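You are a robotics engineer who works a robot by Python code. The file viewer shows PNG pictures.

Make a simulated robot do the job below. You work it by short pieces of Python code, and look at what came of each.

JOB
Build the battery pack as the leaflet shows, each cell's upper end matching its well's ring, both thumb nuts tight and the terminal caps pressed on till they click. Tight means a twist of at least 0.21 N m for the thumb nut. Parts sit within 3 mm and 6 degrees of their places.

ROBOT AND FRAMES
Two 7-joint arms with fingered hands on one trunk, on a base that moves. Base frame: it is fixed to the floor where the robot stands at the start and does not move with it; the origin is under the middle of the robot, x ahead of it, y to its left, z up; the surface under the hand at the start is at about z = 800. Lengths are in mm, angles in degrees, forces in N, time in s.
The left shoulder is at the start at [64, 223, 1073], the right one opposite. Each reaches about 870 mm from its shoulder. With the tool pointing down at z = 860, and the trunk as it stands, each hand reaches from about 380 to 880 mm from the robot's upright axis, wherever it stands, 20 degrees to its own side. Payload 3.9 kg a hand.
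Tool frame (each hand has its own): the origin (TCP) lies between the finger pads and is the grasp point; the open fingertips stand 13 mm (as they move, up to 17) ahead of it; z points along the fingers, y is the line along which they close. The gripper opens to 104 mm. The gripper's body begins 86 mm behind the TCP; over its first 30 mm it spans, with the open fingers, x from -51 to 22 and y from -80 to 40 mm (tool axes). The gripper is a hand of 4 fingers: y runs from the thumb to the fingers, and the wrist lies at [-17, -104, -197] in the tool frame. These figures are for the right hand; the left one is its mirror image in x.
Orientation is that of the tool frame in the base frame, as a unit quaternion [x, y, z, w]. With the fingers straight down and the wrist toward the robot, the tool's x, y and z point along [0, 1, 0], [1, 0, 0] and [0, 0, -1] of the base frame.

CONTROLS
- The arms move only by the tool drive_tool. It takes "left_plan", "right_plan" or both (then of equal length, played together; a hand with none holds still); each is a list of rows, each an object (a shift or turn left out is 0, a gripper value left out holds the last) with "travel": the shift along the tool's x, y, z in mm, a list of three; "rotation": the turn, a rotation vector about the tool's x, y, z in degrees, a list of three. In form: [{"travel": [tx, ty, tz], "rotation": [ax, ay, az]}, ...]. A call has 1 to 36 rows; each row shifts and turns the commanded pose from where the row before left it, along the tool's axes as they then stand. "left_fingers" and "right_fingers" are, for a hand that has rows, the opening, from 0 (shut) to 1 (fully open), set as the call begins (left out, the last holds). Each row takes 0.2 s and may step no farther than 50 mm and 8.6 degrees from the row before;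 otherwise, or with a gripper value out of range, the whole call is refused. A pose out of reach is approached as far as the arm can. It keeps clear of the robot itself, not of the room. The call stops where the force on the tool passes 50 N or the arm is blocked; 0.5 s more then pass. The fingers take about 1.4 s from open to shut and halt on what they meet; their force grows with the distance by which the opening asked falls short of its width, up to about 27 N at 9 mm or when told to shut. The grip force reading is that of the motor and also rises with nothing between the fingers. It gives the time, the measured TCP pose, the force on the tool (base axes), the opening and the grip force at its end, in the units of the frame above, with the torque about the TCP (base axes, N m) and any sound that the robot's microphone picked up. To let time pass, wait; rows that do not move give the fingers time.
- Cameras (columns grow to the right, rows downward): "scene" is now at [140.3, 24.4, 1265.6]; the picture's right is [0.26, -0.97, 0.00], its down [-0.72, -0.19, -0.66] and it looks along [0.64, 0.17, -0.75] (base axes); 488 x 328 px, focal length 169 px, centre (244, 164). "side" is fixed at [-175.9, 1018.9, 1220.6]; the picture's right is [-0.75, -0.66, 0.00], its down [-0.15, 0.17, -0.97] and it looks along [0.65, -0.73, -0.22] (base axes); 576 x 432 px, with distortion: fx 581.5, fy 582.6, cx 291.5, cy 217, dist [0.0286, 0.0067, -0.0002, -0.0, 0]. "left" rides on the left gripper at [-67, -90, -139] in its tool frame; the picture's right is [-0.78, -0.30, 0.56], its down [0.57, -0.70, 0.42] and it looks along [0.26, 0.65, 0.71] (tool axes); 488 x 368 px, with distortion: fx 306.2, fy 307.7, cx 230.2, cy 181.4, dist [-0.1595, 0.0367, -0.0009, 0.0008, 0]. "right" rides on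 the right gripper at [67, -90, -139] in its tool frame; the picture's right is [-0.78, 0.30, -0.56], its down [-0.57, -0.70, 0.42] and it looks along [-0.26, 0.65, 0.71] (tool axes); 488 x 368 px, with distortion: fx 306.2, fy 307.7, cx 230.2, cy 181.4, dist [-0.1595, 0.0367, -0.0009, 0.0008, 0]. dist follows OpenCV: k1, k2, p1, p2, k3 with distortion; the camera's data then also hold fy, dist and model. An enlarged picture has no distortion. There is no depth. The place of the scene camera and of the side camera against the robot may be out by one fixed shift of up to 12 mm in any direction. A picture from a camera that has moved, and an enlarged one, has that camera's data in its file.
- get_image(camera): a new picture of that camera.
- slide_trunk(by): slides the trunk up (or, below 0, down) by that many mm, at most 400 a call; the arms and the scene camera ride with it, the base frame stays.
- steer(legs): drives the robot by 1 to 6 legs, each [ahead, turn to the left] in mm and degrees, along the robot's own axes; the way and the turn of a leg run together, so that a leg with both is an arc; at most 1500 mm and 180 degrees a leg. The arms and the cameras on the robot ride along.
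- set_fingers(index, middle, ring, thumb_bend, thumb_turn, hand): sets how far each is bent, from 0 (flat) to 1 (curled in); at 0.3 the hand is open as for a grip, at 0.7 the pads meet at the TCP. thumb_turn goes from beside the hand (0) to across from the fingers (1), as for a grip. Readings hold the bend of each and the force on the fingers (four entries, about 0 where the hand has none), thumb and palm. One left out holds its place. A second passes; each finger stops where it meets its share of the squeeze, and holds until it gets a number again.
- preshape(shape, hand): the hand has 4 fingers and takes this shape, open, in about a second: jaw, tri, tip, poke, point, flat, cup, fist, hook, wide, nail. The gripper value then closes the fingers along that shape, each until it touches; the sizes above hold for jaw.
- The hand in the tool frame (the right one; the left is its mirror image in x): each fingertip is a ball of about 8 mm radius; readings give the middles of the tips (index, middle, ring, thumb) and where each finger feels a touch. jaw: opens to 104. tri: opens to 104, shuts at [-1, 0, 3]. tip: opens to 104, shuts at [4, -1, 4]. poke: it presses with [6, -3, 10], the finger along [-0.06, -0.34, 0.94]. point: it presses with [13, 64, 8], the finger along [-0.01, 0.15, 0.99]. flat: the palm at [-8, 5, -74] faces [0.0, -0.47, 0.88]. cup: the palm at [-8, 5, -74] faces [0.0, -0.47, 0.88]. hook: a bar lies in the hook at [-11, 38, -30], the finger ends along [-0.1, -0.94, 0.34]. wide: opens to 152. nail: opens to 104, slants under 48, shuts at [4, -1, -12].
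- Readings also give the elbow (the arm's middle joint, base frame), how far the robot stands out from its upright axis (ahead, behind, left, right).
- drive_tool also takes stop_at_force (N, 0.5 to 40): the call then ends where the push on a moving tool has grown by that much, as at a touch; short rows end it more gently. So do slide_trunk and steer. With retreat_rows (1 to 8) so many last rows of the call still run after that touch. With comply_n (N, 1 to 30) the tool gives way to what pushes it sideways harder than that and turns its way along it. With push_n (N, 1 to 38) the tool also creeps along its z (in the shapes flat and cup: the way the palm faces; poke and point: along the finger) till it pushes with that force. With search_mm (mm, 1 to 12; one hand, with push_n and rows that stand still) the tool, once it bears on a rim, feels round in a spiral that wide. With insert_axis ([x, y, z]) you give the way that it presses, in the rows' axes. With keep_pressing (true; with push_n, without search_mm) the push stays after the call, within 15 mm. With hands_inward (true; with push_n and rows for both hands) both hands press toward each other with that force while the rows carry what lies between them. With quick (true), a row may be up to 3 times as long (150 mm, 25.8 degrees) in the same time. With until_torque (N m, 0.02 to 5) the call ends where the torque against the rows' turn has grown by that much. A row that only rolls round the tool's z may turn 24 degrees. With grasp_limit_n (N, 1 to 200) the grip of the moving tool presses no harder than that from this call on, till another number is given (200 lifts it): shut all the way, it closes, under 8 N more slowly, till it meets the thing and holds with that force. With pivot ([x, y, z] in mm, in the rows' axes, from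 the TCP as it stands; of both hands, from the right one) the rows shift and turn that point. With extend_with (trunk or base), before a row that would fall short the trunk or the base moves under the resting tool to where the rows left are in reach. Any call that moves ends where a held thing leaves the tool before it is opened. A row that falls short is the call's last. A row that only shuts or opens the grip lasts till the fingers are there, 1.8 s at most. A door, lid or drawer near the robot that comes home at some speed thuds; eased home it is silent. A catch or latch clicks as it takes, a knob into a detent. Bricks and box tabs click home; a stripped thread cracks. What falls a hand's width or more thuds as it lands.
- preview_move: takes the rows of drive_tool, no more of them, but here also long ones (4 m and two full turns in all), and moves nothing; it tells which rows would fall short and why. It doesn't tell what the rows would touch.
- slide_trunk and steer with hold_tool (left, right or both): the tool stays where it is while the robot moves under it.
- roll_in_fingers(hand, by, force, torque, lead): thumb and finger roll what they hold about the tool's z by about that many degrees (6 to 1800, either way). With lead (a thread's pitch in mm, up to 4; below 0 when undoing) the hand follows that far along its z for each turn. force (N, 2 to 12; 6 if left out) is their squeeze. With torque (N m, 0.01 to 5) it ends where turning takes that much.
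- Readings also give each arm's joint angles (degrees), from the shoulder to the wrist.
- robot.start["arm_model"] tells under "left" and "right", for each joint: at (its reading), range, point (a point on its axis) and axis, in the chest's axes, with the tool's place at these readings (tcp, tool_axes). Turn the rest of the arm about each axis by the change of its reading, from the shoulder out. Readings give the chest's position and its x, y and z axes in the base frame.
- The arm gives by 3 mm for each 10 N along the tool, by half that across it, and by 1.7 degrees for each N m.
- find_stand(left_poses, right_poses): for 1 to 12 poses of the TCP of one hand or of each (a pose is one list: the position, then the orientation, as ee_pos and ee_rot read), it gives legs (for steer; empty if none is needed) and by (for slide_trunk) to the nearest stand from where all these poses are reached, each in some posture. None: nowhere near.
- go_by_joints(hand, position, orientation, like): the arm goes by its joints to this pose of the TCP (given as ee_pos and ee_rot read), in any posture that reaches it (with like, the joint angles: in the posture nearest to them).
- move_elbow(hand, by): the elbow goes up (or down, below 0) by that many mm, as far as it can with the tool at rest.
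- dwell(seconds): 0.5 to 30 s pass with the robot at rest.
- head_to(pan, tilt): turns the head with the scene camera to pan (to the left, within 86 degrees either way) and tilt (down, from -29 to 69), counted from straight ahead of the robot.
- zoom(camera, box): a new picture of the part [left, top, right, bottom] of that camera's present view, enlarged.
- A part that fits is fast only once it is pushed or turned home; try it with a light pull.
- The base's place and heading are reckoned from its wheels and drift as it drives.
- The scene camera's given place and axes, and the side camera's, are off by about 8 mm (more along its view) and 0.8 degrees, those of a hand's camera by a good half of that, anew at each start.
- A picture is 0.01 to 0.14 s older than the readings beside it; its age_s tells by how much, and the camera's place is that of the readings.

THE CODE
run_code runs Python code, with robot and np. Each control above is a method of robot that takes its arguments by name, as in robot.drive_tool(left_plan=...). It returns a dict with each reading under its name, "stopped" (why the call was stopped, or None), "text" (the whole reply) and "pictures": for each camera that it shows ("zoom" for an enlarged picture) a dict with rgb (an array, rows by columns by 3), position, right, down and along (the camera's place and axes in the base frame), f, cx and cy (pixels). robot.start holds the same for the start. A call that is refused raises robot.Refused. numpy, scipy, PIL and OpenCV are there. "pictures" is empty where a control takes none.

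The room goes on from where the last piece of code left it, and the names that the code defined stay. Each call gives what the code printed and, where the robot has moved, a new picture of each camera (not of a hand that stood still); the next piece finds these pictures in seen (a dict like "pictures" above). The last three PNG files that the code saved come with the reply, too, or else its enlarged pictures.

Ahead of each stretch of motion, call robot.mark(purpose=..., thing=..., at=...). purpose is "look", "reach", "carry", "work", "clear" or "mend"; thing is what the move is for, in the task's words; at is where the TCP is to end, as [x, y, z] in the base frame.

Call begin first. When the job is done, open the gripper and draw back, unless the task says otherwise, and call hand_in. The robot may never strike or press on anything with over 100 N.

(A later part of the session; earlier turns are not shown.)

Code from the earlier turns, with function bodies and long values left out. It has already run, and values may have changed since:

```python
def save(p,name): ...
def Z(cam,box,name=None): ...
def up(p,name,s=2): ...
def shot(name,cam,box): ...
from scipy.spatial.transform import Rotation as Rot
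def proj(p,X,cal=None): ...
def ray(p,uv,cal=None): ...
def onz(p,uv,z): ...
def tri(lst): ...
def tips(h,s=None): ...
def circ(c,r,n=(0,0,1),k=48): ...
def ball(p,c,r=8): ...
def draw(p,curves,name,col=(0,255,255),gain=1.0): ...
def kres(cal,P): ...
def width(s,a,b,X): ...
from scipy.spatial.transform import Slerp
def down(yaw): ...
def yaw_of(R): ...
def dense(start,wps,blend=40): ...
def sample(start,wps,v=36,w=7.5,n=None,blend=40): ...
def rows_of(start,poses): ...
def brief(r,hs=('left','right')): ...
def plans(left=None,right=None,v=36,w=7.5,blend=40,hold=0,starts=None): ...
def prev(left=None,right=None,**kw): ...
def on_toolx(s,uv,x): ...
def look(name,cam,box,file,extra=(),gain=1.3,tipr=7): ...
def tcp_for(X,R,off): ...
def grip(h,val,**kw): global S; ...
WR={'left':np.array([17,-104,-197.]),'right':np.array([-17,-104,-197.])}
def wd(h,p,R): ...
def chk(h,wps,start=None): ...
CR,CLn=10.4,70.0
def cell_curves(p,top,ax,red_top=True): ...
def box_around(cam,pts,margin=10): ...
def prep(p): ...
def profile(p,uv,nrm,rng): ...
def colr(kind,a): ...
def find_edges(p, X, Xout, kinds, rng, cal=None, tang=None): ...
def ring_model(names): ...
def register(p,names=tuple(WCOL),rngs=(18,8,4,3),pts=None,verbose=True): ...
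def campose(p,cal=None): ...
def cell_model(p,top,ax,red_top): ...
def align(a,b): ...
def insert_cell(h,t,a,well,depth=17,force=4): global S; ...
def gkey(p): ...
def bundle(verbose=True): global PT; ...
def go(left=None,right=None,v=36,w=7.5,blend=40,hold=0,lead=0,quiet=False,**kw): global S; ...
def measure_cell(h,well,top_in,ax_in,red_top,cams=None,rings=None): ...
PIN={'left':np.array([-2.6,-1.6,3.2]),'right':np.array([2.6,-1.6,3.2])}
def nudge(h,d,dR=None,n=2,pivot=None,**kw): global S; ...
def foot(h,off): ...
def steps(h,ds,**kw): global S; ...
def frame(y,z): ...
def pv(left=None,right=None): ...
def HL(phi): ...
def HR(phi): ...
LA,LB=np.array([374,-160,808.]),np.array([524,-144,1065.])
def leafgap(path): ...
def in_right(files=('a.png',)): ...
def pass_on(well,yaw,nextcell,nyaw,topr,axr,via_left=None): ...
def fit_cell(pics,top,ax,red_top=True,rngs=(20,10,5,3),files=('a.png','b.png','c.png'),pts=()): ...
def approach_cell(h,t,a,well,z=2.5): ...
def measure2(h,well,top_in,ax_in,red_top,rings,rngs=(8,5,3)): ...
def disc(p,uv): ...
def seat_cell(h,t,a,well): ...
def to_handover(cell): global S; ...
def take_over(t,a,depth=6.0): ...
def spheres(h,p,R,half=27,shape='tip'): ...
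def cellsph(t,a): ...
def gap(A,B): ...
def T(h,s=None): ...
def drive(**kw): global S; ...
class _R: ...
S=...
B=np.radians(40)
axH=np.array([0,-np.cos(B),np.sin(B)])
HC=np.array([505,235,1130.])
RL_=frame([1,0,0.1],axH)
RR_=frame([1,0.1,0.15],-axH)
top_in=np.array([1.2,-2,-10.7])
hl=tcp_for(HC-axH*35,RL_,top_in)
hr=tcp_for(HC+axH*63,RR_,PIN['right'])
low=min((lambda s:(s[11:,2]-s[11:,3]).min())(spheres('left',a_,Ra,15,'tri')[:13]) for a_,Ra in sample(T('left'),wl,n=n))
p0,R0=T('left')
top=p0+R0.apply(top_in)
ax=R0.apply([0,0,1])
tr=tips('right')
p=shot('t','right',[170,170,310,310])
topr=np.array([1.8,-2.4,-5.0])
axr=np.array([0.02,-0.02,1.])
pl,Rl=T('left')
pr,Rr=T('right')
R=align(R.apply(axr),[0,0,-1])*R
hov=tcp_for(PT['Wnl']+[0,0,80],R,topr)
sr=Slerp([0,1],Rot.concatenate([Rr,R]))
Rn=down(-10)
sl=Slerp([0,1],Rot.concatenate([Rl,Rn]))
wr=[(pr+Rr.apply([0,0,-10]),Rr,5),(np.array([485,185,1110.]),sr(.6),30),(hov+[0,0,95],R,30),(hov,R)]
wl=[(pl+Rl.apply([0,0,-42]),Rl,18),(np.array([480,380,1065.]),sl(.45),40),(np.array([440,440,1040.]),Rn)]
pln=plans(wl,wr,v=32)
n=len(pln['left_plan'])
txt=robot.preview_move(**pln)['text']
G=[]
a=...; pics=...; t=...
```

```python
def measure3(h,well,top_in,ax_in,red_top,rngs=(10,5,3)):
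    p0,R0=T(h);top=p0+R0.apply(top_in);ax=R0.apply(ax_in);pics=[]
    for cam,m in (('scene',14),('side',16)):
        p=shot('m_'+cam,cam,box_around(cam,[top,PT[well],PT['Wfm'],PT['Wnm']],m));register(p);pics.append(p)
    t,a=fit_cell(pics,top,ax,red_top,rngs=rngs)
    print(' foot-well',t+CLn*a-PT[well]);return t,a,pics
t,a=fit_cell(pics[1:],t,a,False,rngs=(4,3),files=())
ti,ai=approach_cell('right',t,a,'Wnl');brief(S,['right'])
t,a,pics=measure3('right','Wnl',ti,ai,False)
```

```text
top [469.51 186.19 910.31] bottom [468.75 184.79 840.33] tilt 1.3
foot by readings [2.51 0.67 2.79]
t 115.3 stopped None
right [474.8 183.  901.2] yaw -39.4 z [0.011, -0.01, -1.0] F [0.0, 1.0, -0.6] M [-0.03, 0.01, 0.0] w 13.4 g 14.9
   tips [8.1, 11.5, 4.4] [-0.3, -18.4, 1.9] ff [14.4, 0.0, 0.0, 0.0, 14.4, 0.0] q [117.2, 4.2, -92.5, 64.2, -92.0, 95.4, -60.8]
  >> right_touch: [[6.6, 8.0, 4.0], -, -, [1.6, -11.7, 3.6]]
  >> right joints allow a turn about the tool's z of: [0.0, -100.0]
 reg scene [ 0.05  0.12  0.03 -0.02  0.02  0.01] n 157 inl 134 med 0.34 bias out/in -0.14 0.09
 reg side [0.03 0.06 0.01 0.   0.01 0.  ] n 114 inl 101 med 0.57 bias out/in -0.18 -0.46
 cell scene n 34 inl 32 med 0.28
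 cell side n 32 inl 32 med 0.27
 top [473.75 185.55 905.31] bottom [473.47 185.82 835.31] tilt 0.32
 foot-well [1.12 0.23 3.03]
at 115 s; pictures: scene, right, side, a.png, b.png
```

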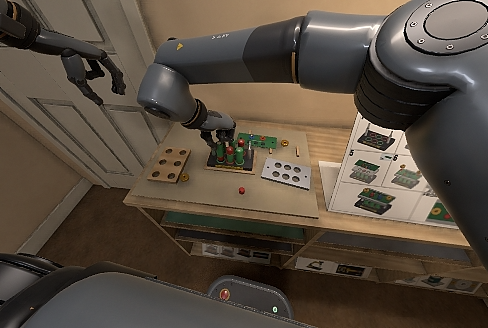

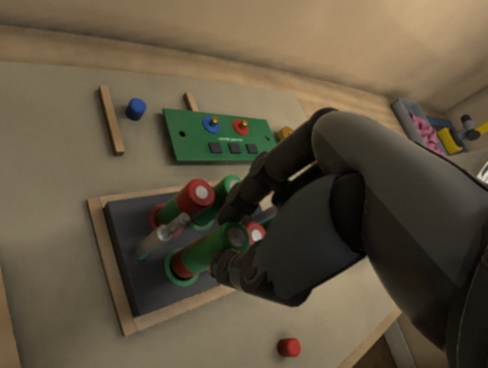

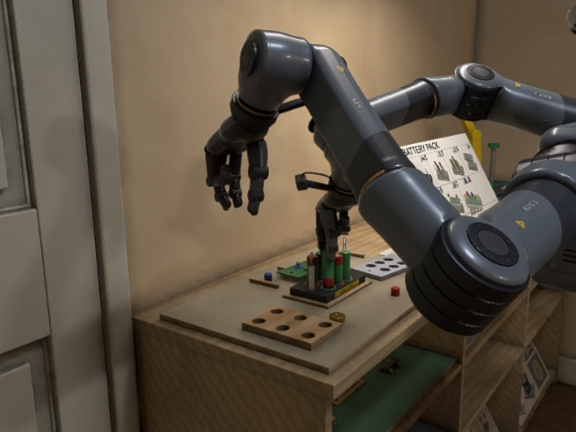

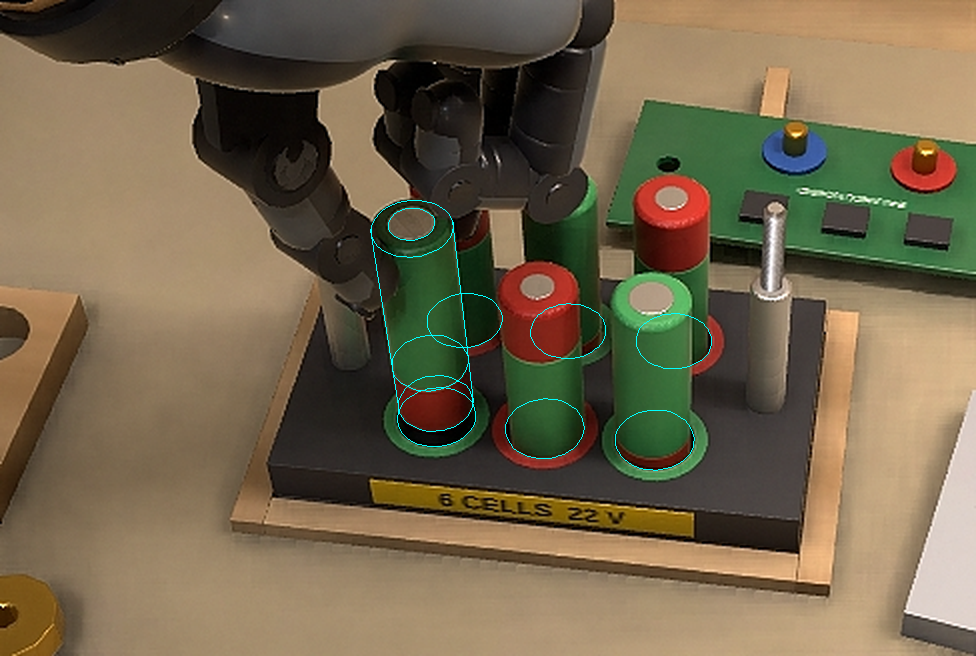

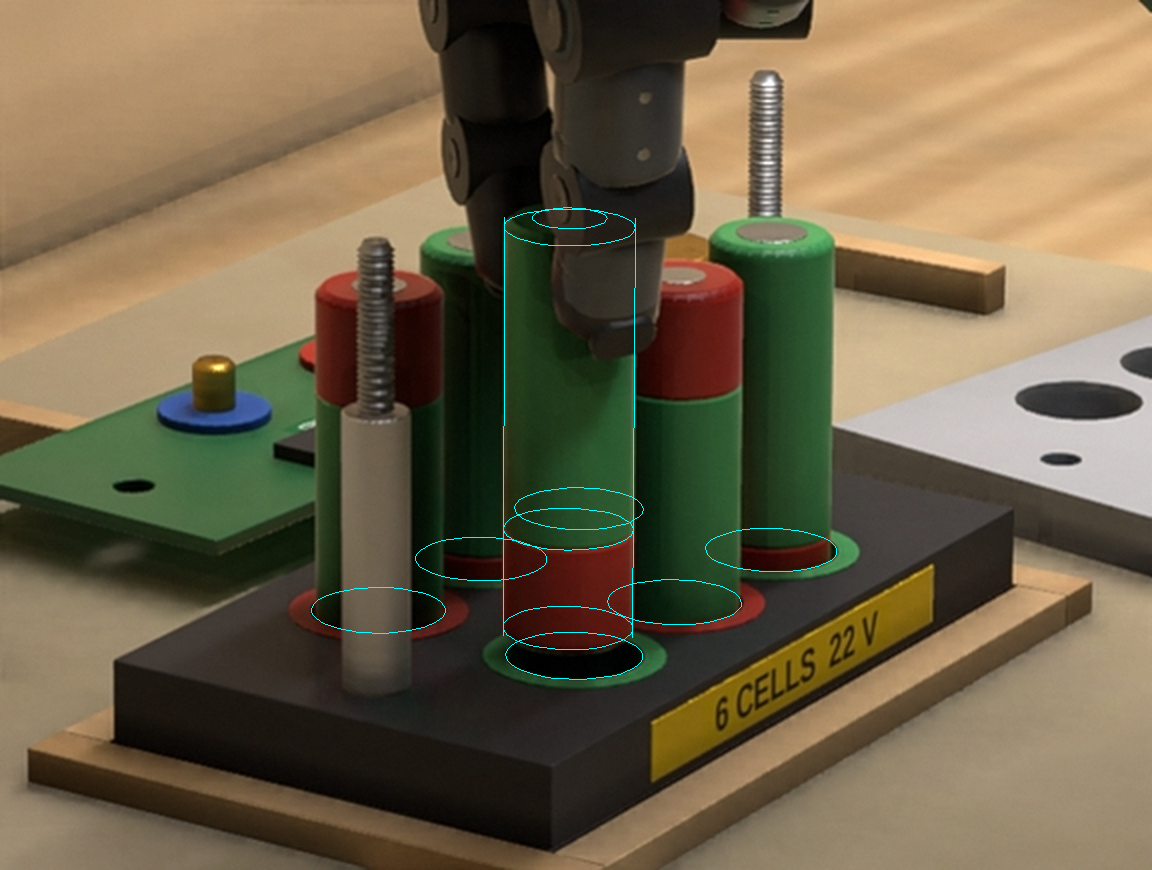

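```python
seat_cell('right',t,a,'Wnl')
look('m2','side',[280,225,376,305],'a.png',gain=1.5);
look('m3','scene',[230,135,325,200],'b.png');
```

```text
t 117.0 stopped None
right [474.  183.4 883.7] yaw -39.4 z [0.012, -0.012, -1.0] F [-0.4, -1.1, 1.4] M [0.02, 0.03, -0.01] w 13.4 g 15.1
   tips [8.1, 11.5, 4.4] [-0.3, -18.4, 1.9] ff [14.4, 0.1, 0.0, 0.0, 14.8, 0.1] q [115.9, 3.0, -93.5, 63.8, -92.7, 94.3, -59.9]
  >> right_touch: [[5.9, 8.2, 4.2], -, -, [1.3, -11.5, 3.1]]
  >> right joints allow a turn about the tool's z of: [0.0, -100.0]
foot [  0.38   0.51 -14.48]
m2 {'Bfl': (12, 510), 'Bfr': (470, 332), 'BhL': (175, 519), 'BhR': (543, 372), 'Bnl': (251, 571), 'Bnr': (698, 384), 'Cfr': (11, 605), 'Cml': (75, 762), 'Cmr': (270, 666), 'Cnl': (358, 833), 'Cnr': (545, 731), 'Hfl': (158, 680), 'Hfr': (602, 461), 'Hnl': (559, 777), 'Hnr': (983, 540), 'N2': (642, 299), 'P1': (1043, 441), 'P2': (1139, 407), 'Pfl': (817, 465), 'PhL': (1027, 495), 'SLs': (397, 453), 'SLt': (397, 296), 'SRs': (755, 287), 'SRt': (756, 142), 'Tb': (249, 406), 'Tr': (377, 357), 'Wfl': (401, 634), 'Wfm': (495, 587), 'Wfr': (585, 541), 'Wnl': (581, 676), 'Wnm': (673, 627), 'Wnr': (761, 579), 'G1': (492, 168), 'Tfl': (400, 336), 'Tnm': (675, 327)}
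m3 {'Bfr': (484, 28), 'BhL': (120, 31), 'BhR': (441, 76), 'Bnl': (67, 81), 'Bnr': (472, 138), 'Hfr': (255, 149), 'Hnr': (233, 337), 'N2': (565, 73), 'P1': (495, 305), 'P2': (590, 329), 'P3': (687, 352), 'P4': (474, 395), 'P5': (572, 420), 'P6': (673, 446), 'Pfl': (382, 226), 'Pfr': (828, 332), 'PhL': (396, 327), 'PhR': (775, 421), 'Pnl': (322, 417), 'Pnr': (809, 544), 'SRs': (208, 137), 'SRt': (212, 70), 'Tb': (230, 1), 'Tr': (341, 16), 'Wfm': (34, 175), 'Wfr': (124, 184), 'Wnm': (13, 259), 'Wnr': (108, 269), 'capR': (129, 548), 'Tnm': (6, 137)}
at 117 s; pictures: scene, right, side, a.png, b.png
```

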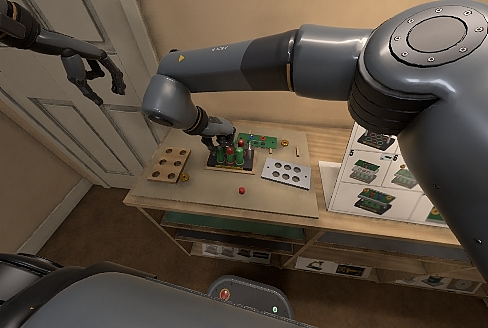

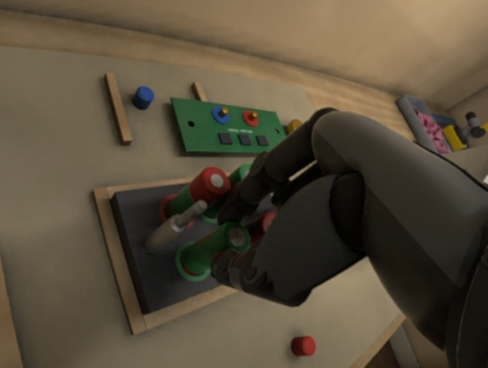

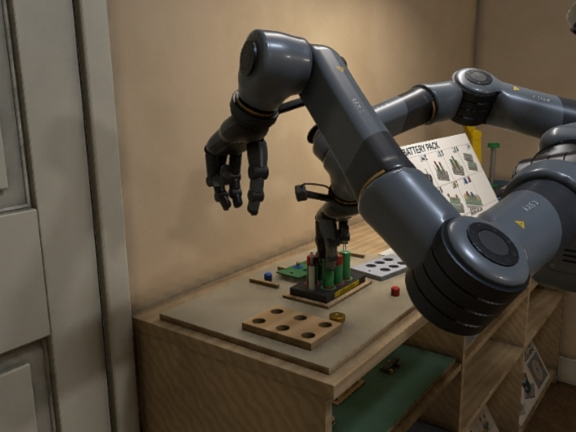

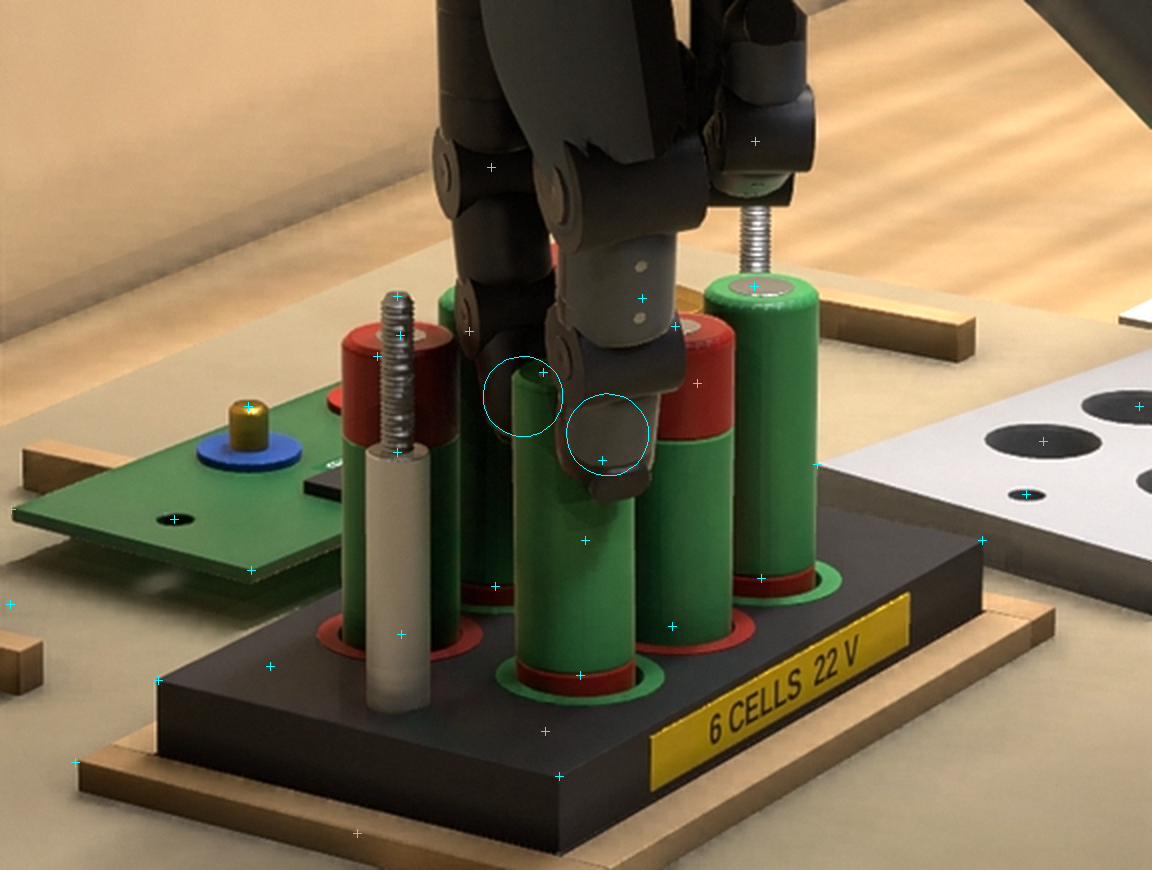

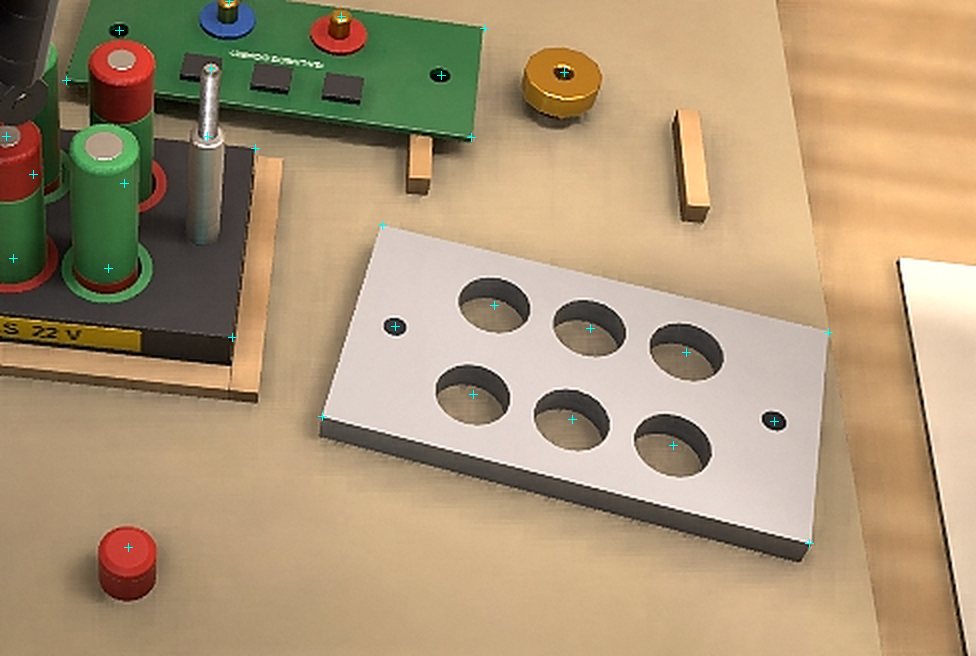

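```python
PC=(PT['PhL']+PT['PhR'])/2;d=PT['PhL']-PT['PhR'];PYAW=np.degrees(np.arctan2(-d[0],d[1]));print(PC,PYAW)
d=PT['SLs']-PT['SRs'];HYAW=np.degrees(np.arctan2(-d[0],d[1]));HCEN=(PT['SLs']+PT['SRs'])/2;print(HCEN,HYAW)
pr,Rr=T('right');RP=down(PYAW)*Rot.from_euler('x',-1.6,degrees=True)
print(RP.apply([[0,50,4.2],[0,-52,1.3]]))
robot.mark(purpose="clear",thing="sixth cell",at=[float(x) for x in pr+[0,0,55]])
S=robot.drive_tool(right_plan=[{'travel':[0,0,0]}],right_fingers=0.26)
hv=PC+[1,0,45]
wr=[(pr+[0,0,62],Rr,25),(hv+[0,0,72],RP,45),(hv,RP)]
txt=robot.preview_move(**plans(right=wr))['text'];print(txt);chk('right',wr);print(leafgap(sample(T('right'),wr)))
assert 'every row' in txt
robot.mark(purpose="reach",thing="grey plate",at=[float(x) for x in PC])
go(right=wr)
S=robot.preshape(shape='tri',hand='right');print(S['right_fingertips'],S['right_gripper_width'])
look('r3','right',[40,100,440,368],'a.png');
look('s3','side',[335,225,445,310],'b.png',gain=1.5);
```

```text
[479.46 -30.4  822.99] -4.505449595875924
[494.52 156.73 877.61] 5.799874432894726
[[ 49.94  -3.94  -2.8 ]
 [-51.78   4.08  -2.75]]
every row is in reach
right fingertips at the last pose, as now bent (base frame): [[500.0, -24.0, 863.0], [472.0, -42.0, 913.0], [467.0, -60.0, 921.0], [456.0, -29.0, 864.0]]
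right wrist dist [559, 560, 551, 516, 481, 447, 416, 388, 366, 357, 356, 356]
[320, 320, 308, 276, 242, 208, 174, 140, 113, 101, 102, 102]
t 121.4 stopped None
right [479.7 -31.4 868.1] yaw -4.9 z [0.03, 0.0, -1.0] F [-0.8, -0.7, 0.2] M [0.0, 0.0, 0.02] w 25.9 g 0.0
   tips [8.5, 21.0, 4.4] [-0.3, -22.2, 3.2] ff [0.0, 0.1, 0.1, 0.0, 0.0, 0.1] q [108.5, 55.5, -98.6, 118.9, -113.9, 69.3, -81.4]
  >> right joints allow a turn about the tool's z of: [290.0, -50.0]
   err right [-0.76 -1.    0.11] [ 0.14 -0.11 -0.36]
[[11.7, 56.9, 4.2], [-11.0, 55.3, 5.4], [-29.9, -7.4, -53.8], [0.2, -58.8, 1.4]] 95.0
r3 {'Bfr': (405, 61), 'BhR': (361, 83), 'Bnr': (369, 147), 'Hfr': (160, 72), 'Hnr': (24, 285), 'N2': (454, 124), 'P1': (340, 317), 'P2': (415, 364), 'P3': (484, 408), 'P4': (290, 416), 'P5': (376, 465), 'P6': (454, 510), 'Pfl': (262, 199), 'Pfr': (581, 412), 'PhL': (236, 315), 'PhR': (534, 495), 'Pnl': (106, 412), 'Pnr': (539, 640), 'SRs': (71, 30)}
s3 {'Bnr': (55, 362), 'Hnr': (324, 509), 'N2': (3, 281), 'P1': (381, 415), 'P2': (471, 383), 'P3': (558, 353), 'P4': (525, 455), 'P5': (615, 422), 'P6': (702, 390), 'Pfl': (168, 438), 'Pfr': (592, 292), 'PhL': (365, 466), 'PhR': (708, 342), 'Pnl': (486, 529), 'Pnr': (904, 370), 'SRs': (109, 270), 'SRt': (110, 133), 'Wnm': (32, 590), 'Wnr': (115, 545), 'capR': (631, 637), 'Tnm': (34, 308)}
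at 124 s; pictures: scene, right, side, a.png, b.png
```

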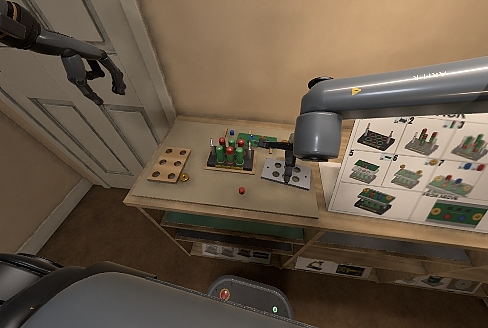

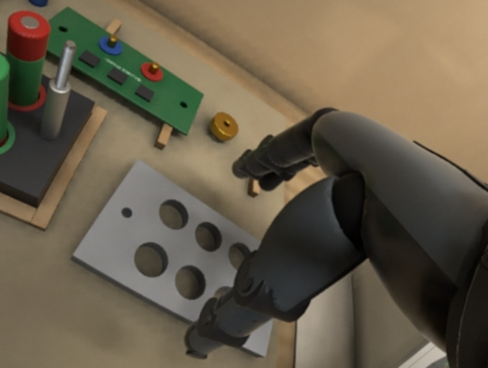

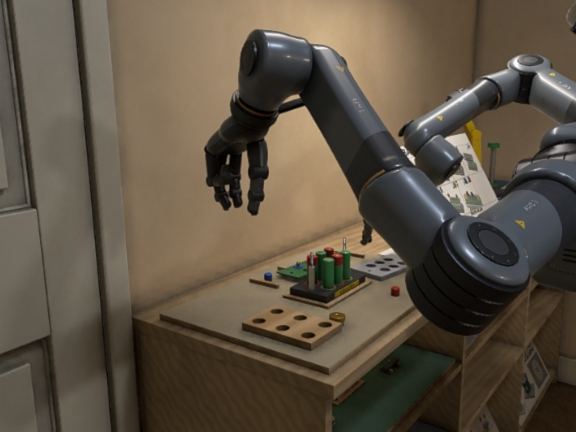

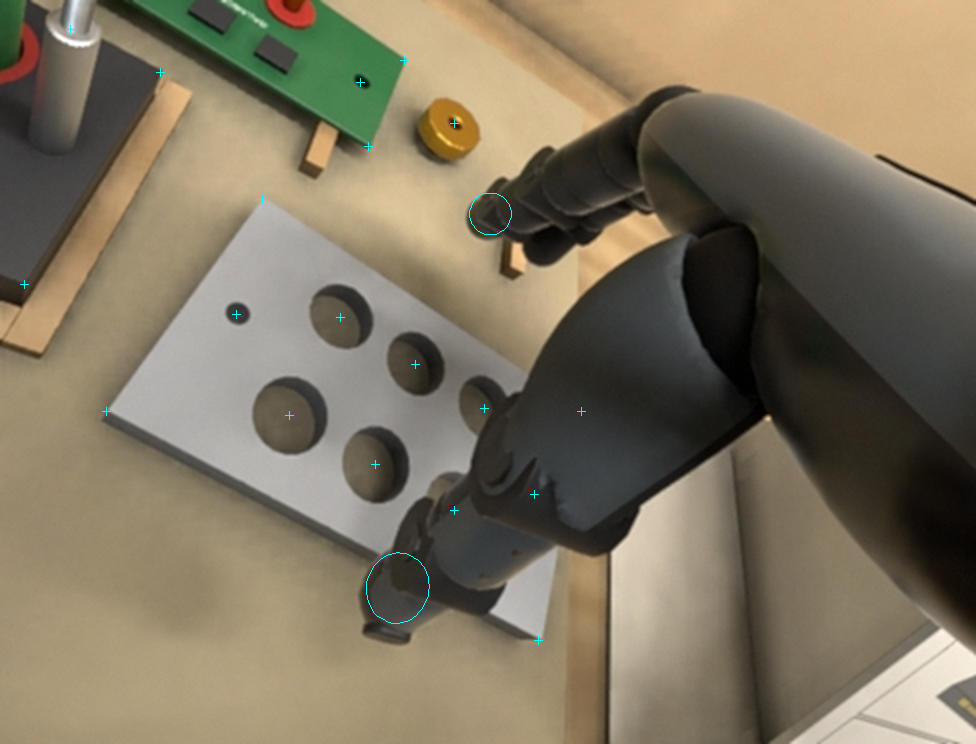

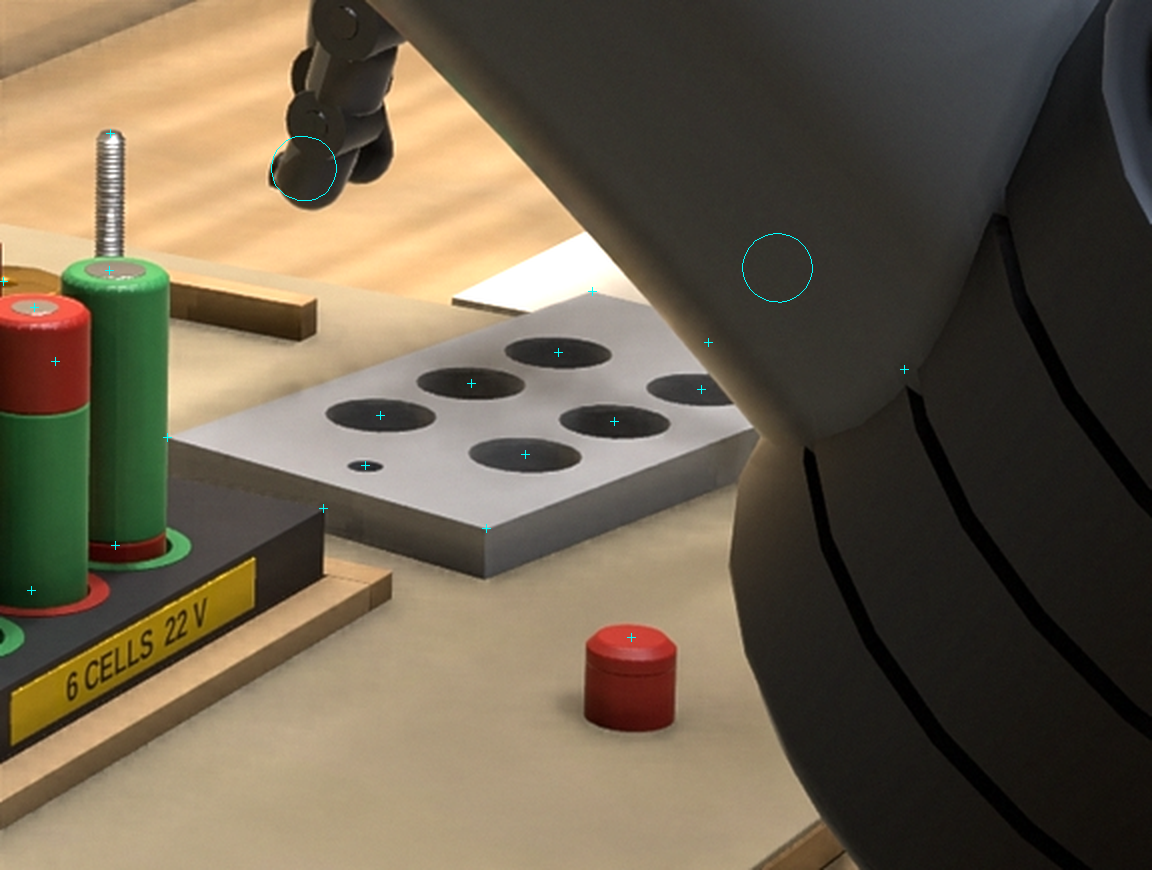

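```python
def forearm_gap(wrist,elbow):
    n=np.cross(LB-LA,[-0.09,1,0]);n/=np.linalg.norm(n);out=[]
    U=(LB-LA)/np.linalg.norm(LB-LA);V=np.array([0.09,-1,0]);V-=U*(U@V);V/=np.linalg.norm(V)
    for f in np.linspace(0,1,15):
        q=wrist+(np.array(elbow)-wrist)*f-LA;u=np.clip(q@U,0,np.linalg.norm(LB-LA));v=np.clip(q@V,0,400);out.append(np.linalg.norm(q-u*U-v*V))
    return round(min(out))
pr,Rr=T('right');print(S['right_elbow'],forearm_gap(pr+Rr.apply(WR['right']),S['right_elbow']),forearm_gap(pr+Rr.apply(WR['right'])-[0,0,45],np.array(S['right_elbow'])-[0,0,45]))
g=np.r_[(PC+down(PYAW).apply([0,1.2,0]))[:2],831]
go(right=[(g,RP)],v=18,right_fingers=1.0)
pr,Rr=T('right')
S=robot.drive_tool(right_plan=[{'travel':[float(x) for x in Rr.inv().apply([0,0,-2.0])]}]*6+[{'travel':[float(x) for x in Rr.inv().apply([0,0,0.8])]}],stop_at_force=2.5,retreat_rows=1);brief(S,['right'])
print(tips('right'))
look('s4','side',[335,225,445,310],'b.png',gain=1.5);look('r4','right',[40,100,440,368],'a.png');
```

```text
[322.6, -342.0, 1213.0] 163 142
t 127.7 stopped None
right [481.2 -30.8 831.3] yaw -4.5 z [0.027, 0.003, -1.0] F [0.6, -0.1, -0.7] M [-0.04, 0.0, 0.03] w 96.1 g 0.1
   tips [11.7, 54.0, 3.8] [0.4, -59.9, 1.6] ff [0.0, 0.0, 0.0, 0.0, 0.0, 0.0] q [105.0, 52.5, -100.7, 118.2, -119.3, 67.9, -78.0]
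  >> right joints allow a turn about the tool's z of: [290.0, -50.0]
   err right [ 0.55 -0.3   0.3 ] [0.31 0.05 0.05]
t 130.2 stopped None
right [477.6 -29.9 823.3] yaw -4.5 z [0.027, 0.003, -1.0] F [-0.2, 0.3, 0.2] M [-0.01, -0.02, 0.0] w 95.5 g 0.1
   tips [11.7, 54.0, 3.8] [0.4, -59.9, 1.6] ff [0.0, 0.1, 0.0, 0.0, 0.0, 0.0] q [104.4, 52.0, -100.9, 118.3, -120.2, 67.9, -77.1]
  >> right joints allow a turn about the tool's z of: [290.0, -50.0]
  >> a touch in row 6; it went on from row 7
[[532.43 -22.42 821.  ]
 [536.57 -45.02 821.74]
 [466.45 -59.31 876.72]
 [417.98 -24.84 820.1 ]]
s4 {'Bnr': (55, 362), 'Hnr': (324, 509), 'N2': (3, 281), 'P1': (381, 415), 'P2': (471, 383), 'P3': (558, 353), 'P4': (525, 455), 'P5': (615, 422), 'P6': (702, 390), 'Pfl': (168, 438), 'Pfr': (592, 292), 'PhL': (365, 466), 'PhR': (708, 342), 'Pnl': (486, 529), 'Pnr': (904, 370), 'SRs': (109, 270), 'SRt': (110, 133), 'Wnm': (32, 590), 'Wnr': (115, 545), 'capR': (631, 637), 'Tnm': (34, 308)}
r4 {'BhR': (418, 9), 'Bnr': (430, 76), 'Hnr': (53, 187), 'N2': (518, 60), 'P1': (409, 256), 'P2': (491, 313), 'P3': (567, 365), 'P4': (358, 362), 'P5': (455, 422), 'P6': (543, 478), 'Pfl': (319, 121), 'Pfr': (667, 376), 'PhL': (295, 244), 'PhR': (626, 464), 'Pnl': (150, 344), 'Pnr': (643, 629)}
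at 133 s; pictures: scene, right, side, b.png, a.png
```

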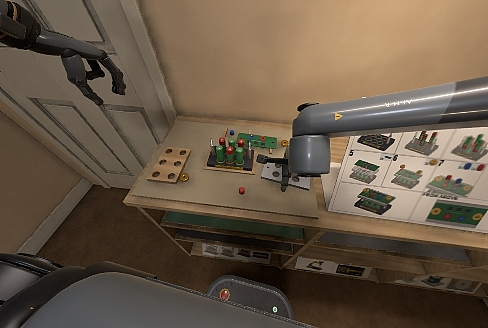

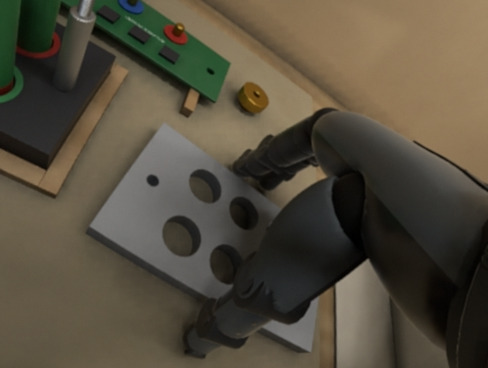

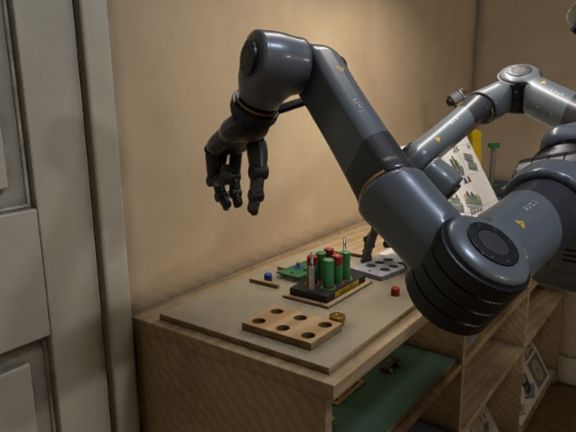

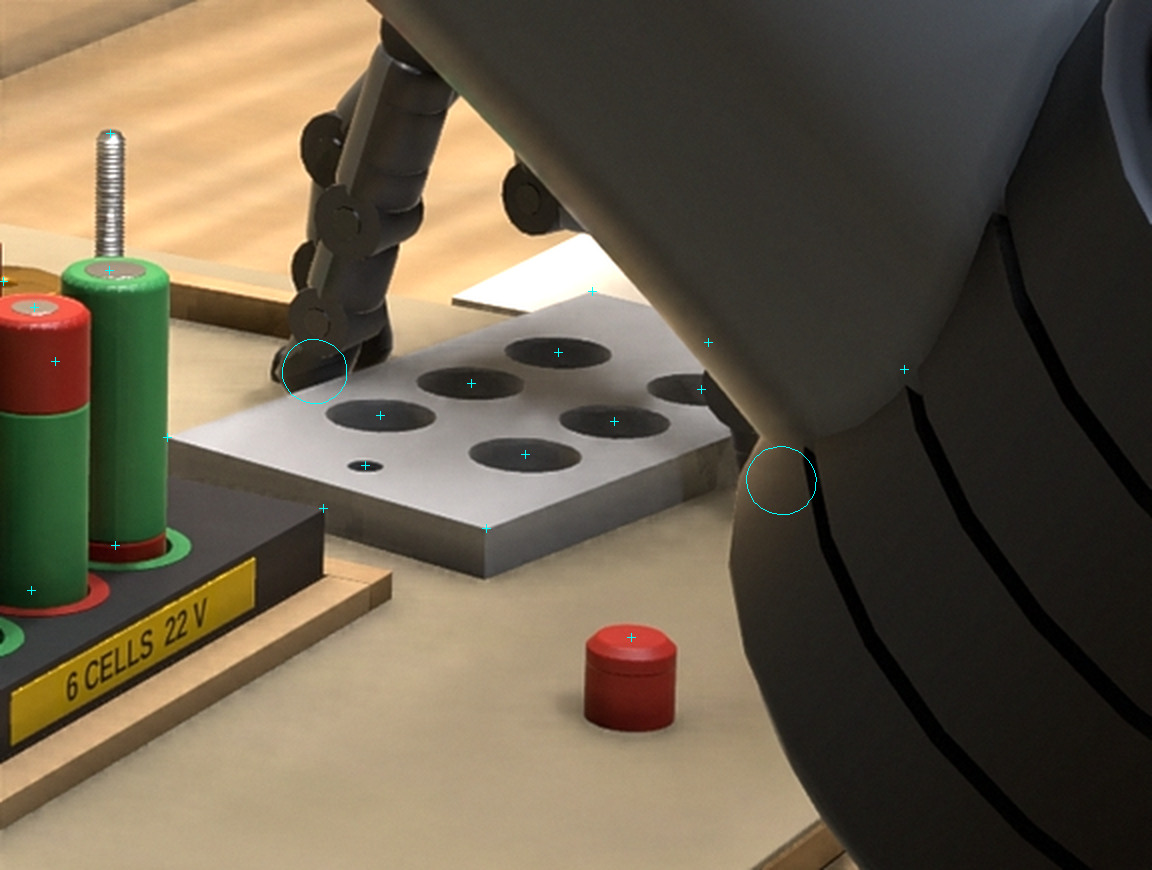

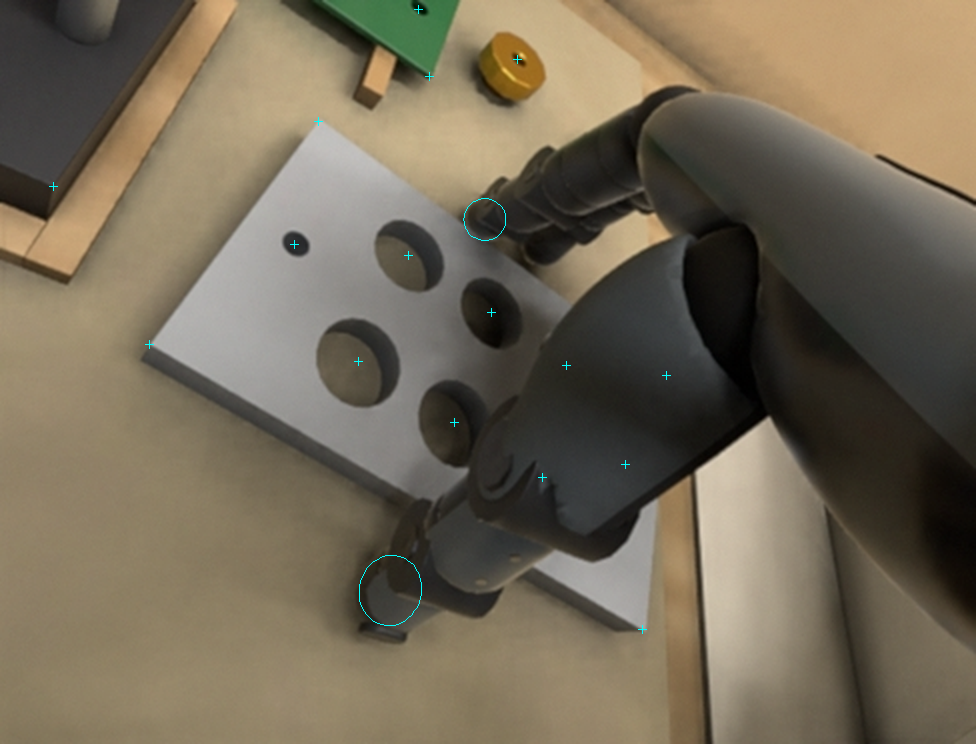

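```python
pr,Rr=T('right')
S=robot.drive_tool(right_plan=[{'travel':[float(x) for x in Rr.inv().apply([3.0,-0.2,0])]}]+[{'travel':[0,0,0]}]*4,right_fingers=0.0,grasp_limit_n=22);brief(S,['right']);print(S['right_fingertips'],tips('right'))
look('r5','right',[40,100,440,368],'a.png');look('s5','side',[335,225,445,310],'b.png',gain=1.5);
```

```text
t 136.1 stopped None
right [479.5 -29.6 824.6] yaw -4.5 z [0.02, -0.004, -1.0] F [-3.8, 0.7, 5.4] M [0.06, 0.21, -0.03] w 84.2 g 21.9
   tips [11.0, 48.1, 6.2] [0.3, -46.7, 2.8] ff [5.6, 9.5, 0.0, 0.0, 19.6, 0.0] q [104.4, 51.7, -100.8, 117.5, -119.4, 67.8, -78.1]
  >> right_touch: [[10.3, 42.1, 1.1], [-11.3, 41.6, 3.2], -, [0.7, -45.3, 4.9]]
  >> right joints allow a turn about the tool's z of: [290.0, -50.0]
[[11.0, 48.1, 6.2], [-11.8, 47.0, 4.7], [-29.8, -6.8, -56.5], [0.3, -46.7, 2.8]] [[528.42 -22.39 819.34]
 [525.52 -45.03 820.86]
 [469.29 -58.58 881.01]
 [433.03 -25.68 820.87]]
r5 {'BhR': (418, 11), 'Bnr': (429, 79), 'Hnr': (49, 193), 'N2': (518, 62), 'P1': (406, 260), 'P2': (488, 318), 'P3': (563, 371), 'P4': (354, 367), 'P5': (451, 428), 'P6': (538, 483), 'Pfl': (317, 125), 'Pfr': (664, 381), 'PhL': (292, 249), 'PhR': (621, 470), 'Pnl': (145, 351), 'Pnr': (636, 635)}
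s5 {'Bnr': (55, 362), 'Hnr': (324, 509), 'N2': (3, 281), 'P1': (381, 415), 'P2': (471, 383), 'P3': (558, 353), 'P4': (525, 455), 'P5': (615, 422), 'P6': (702, 390), 'Pfl': (168, 438), 'Pfr': (592, 292), 'PhL': (365, 466), 'PhR': (708, 342), 'Pnl': (486, 529), 'Pnr': (904, 370), 'SRs': (109, 270), 'SRt': (110, 133), 'Wnm': (32, 590), 'Wnr': (115, 545), 'capR': (631, 637), 'Tnm': (34, 308)}
at 136 s; pictures: scene, right, side, a.png, b.png
```

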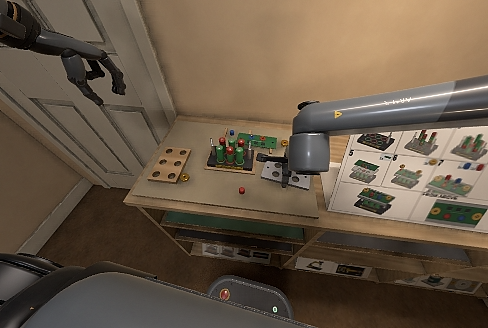

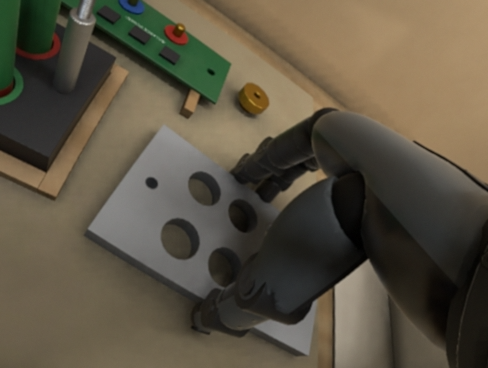

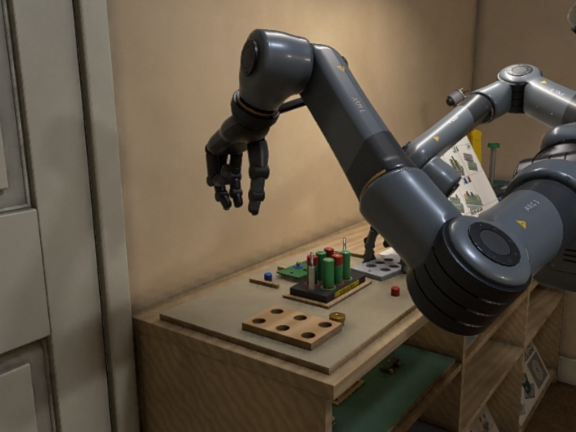

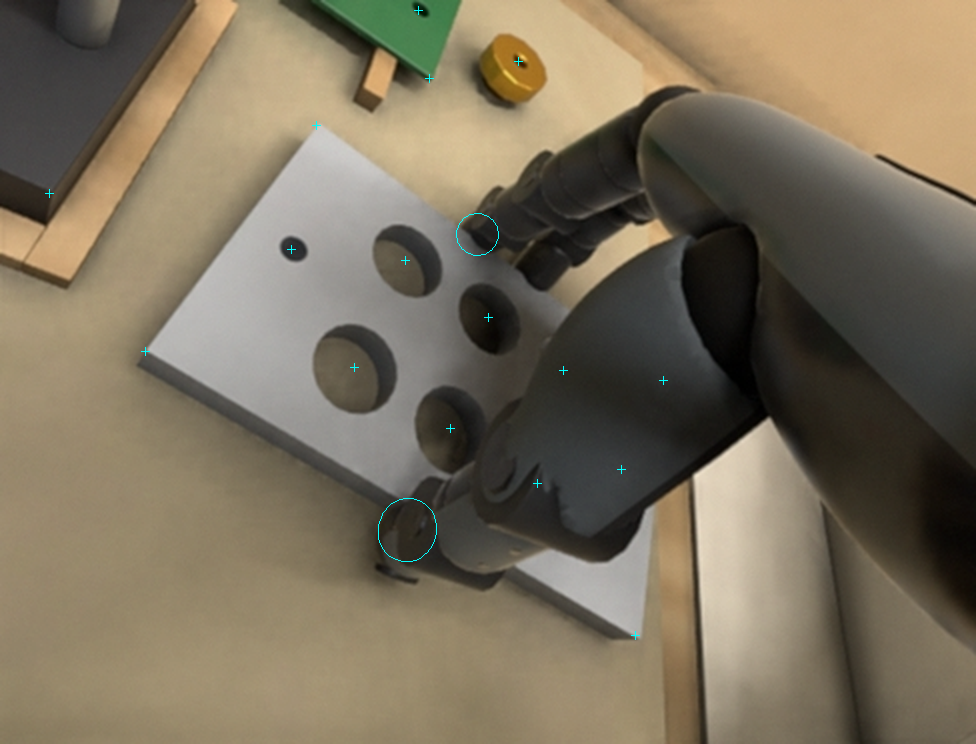

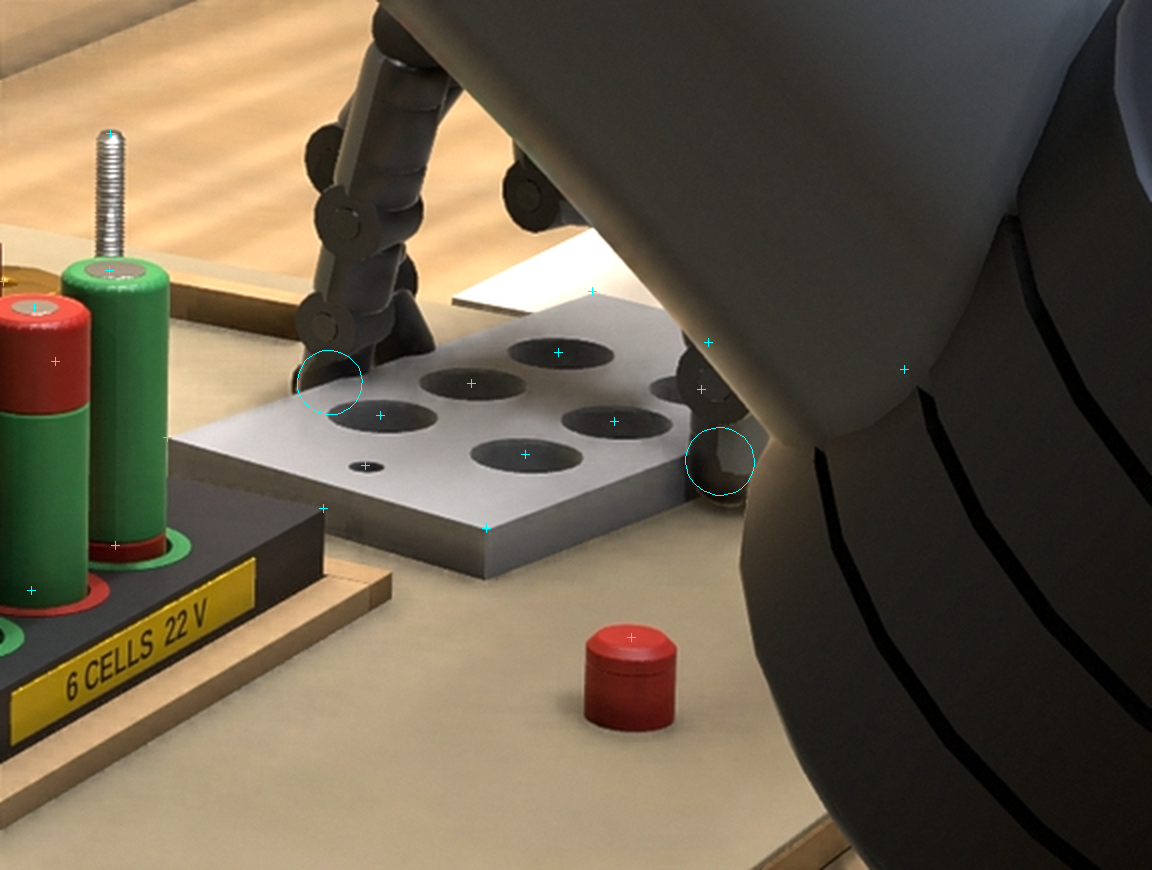

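```python
pr,Rr=T('right');plate_in=(Rr.inv().apply(PC+[-0.4,-0.2,0]-pr),Rr.inv()*down(PYAW))
robot.mark(purpose="carry",thing="grey plate",at=[495,157,889])
steps('right',[[0,0,2],[0,0,5],[0,0,8],[0,0,12],[0,0,16],[0,0,16],[0,0,10],[0,0,4]]+[[0,0,0]]*2)
print(S.get('right_mean force'),S['right_fingertips'])
# plate model in its own frame: x across the row direction (to the left), y away, z down from the top face
PLN=['PhL','PhR','P1','P2','P3','P4','P5','P6','Pfl','Pfr','Pnl','Pnr']
PM={k:down(PYAW).inv().apply(PT[k]-PC) for k in PLN};print({k:v.round(1).tolist() for k,v in PM.items()})
def plate_curves(c,R,th=10.2):
    cur=[circ(c+R.apply(PM[k]*[1,1,0]),3.75 if 'h' in k else 11.85,R.apply([0,0,1])) for k in PLN[:8]]
    q=np.array([[75,42,0],[-75,42,0],[-75,-42,0],[75,-42,0],[75,42,0]])*[0.992,1.0,1]
    return cur+[c+R.apply(q),c+R.apply(q+[0,0,th])]
pr,Rr=T('right');c=pr+Rr.apply(plate_in[0]);Rp=Rr*plate_in[1]
for cam,b,f in (('right',[40,100,440,368],'a.png'),('side',[335,205,445,290],'b.png'),('scene',[245,115,340,180],'c.png')):
    p=shot('t'+cam,cam,b);draw(p,plate_curves(c,Rp),f,gain=1.4)
```

```text
t 138.2 stopped None
right [481.4 -30.3 896.9] yaw -4.5 z [0.028, -0.007, -1.0] F [0.0, -1.3, -0.6] M [-0.01, -0.01, -0.02] w 84.1 g 22.2
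   tips [11.0, 48.1, 6.2] [0.0, -46.5, 2.8] ff [7.0, 12.5, 0.0, 0.0, 19.6, 0.1] q [110.3, 57.8, -96.1, 118.7, -109.9, 70.8, -85.8]
  >> right_touch: [[10.8, 42.0, 2.7], [-10.8, 41.4, 3.5], -, [-0.7, -42.1, 1.6]]
  >> right joints allow a turn about the tool's z of: [310.0, -50.0]
[0.1, 0.26, -1.11] [[11.0, 48.1, 6.2], [-11.8, 47.0, 4.7], [-29.7, -5.0, -64.2], [0.0, -46.5, 2.8]]
{'PhL': [60.1, -0.0, -0.1], 'PhR': [-60.1, 0.0, 0.1], 'P1': [31.1, 18.9, 0.0], 'P2': [-0.0, 18.9, -0.0], 'P3': [-30.9, 18.8, -0.0], 'P4': [31.0, -19.1, 0.0], 'P5': [0.0, -19.0, 0.0], 'P6': [-31.0, -19.1, 0.0], 'Pfl': [73.8, 41.6, 0.2], 'Pfr': [-73.8, 41.5, 0.2], 'Pnl': [74.0, -42.0, 0.0], 'Pnr': [-73.2, -42.0, 0.0]}
at 138 s; pictures: scene, right, side, a.png, b.png, c.png
```

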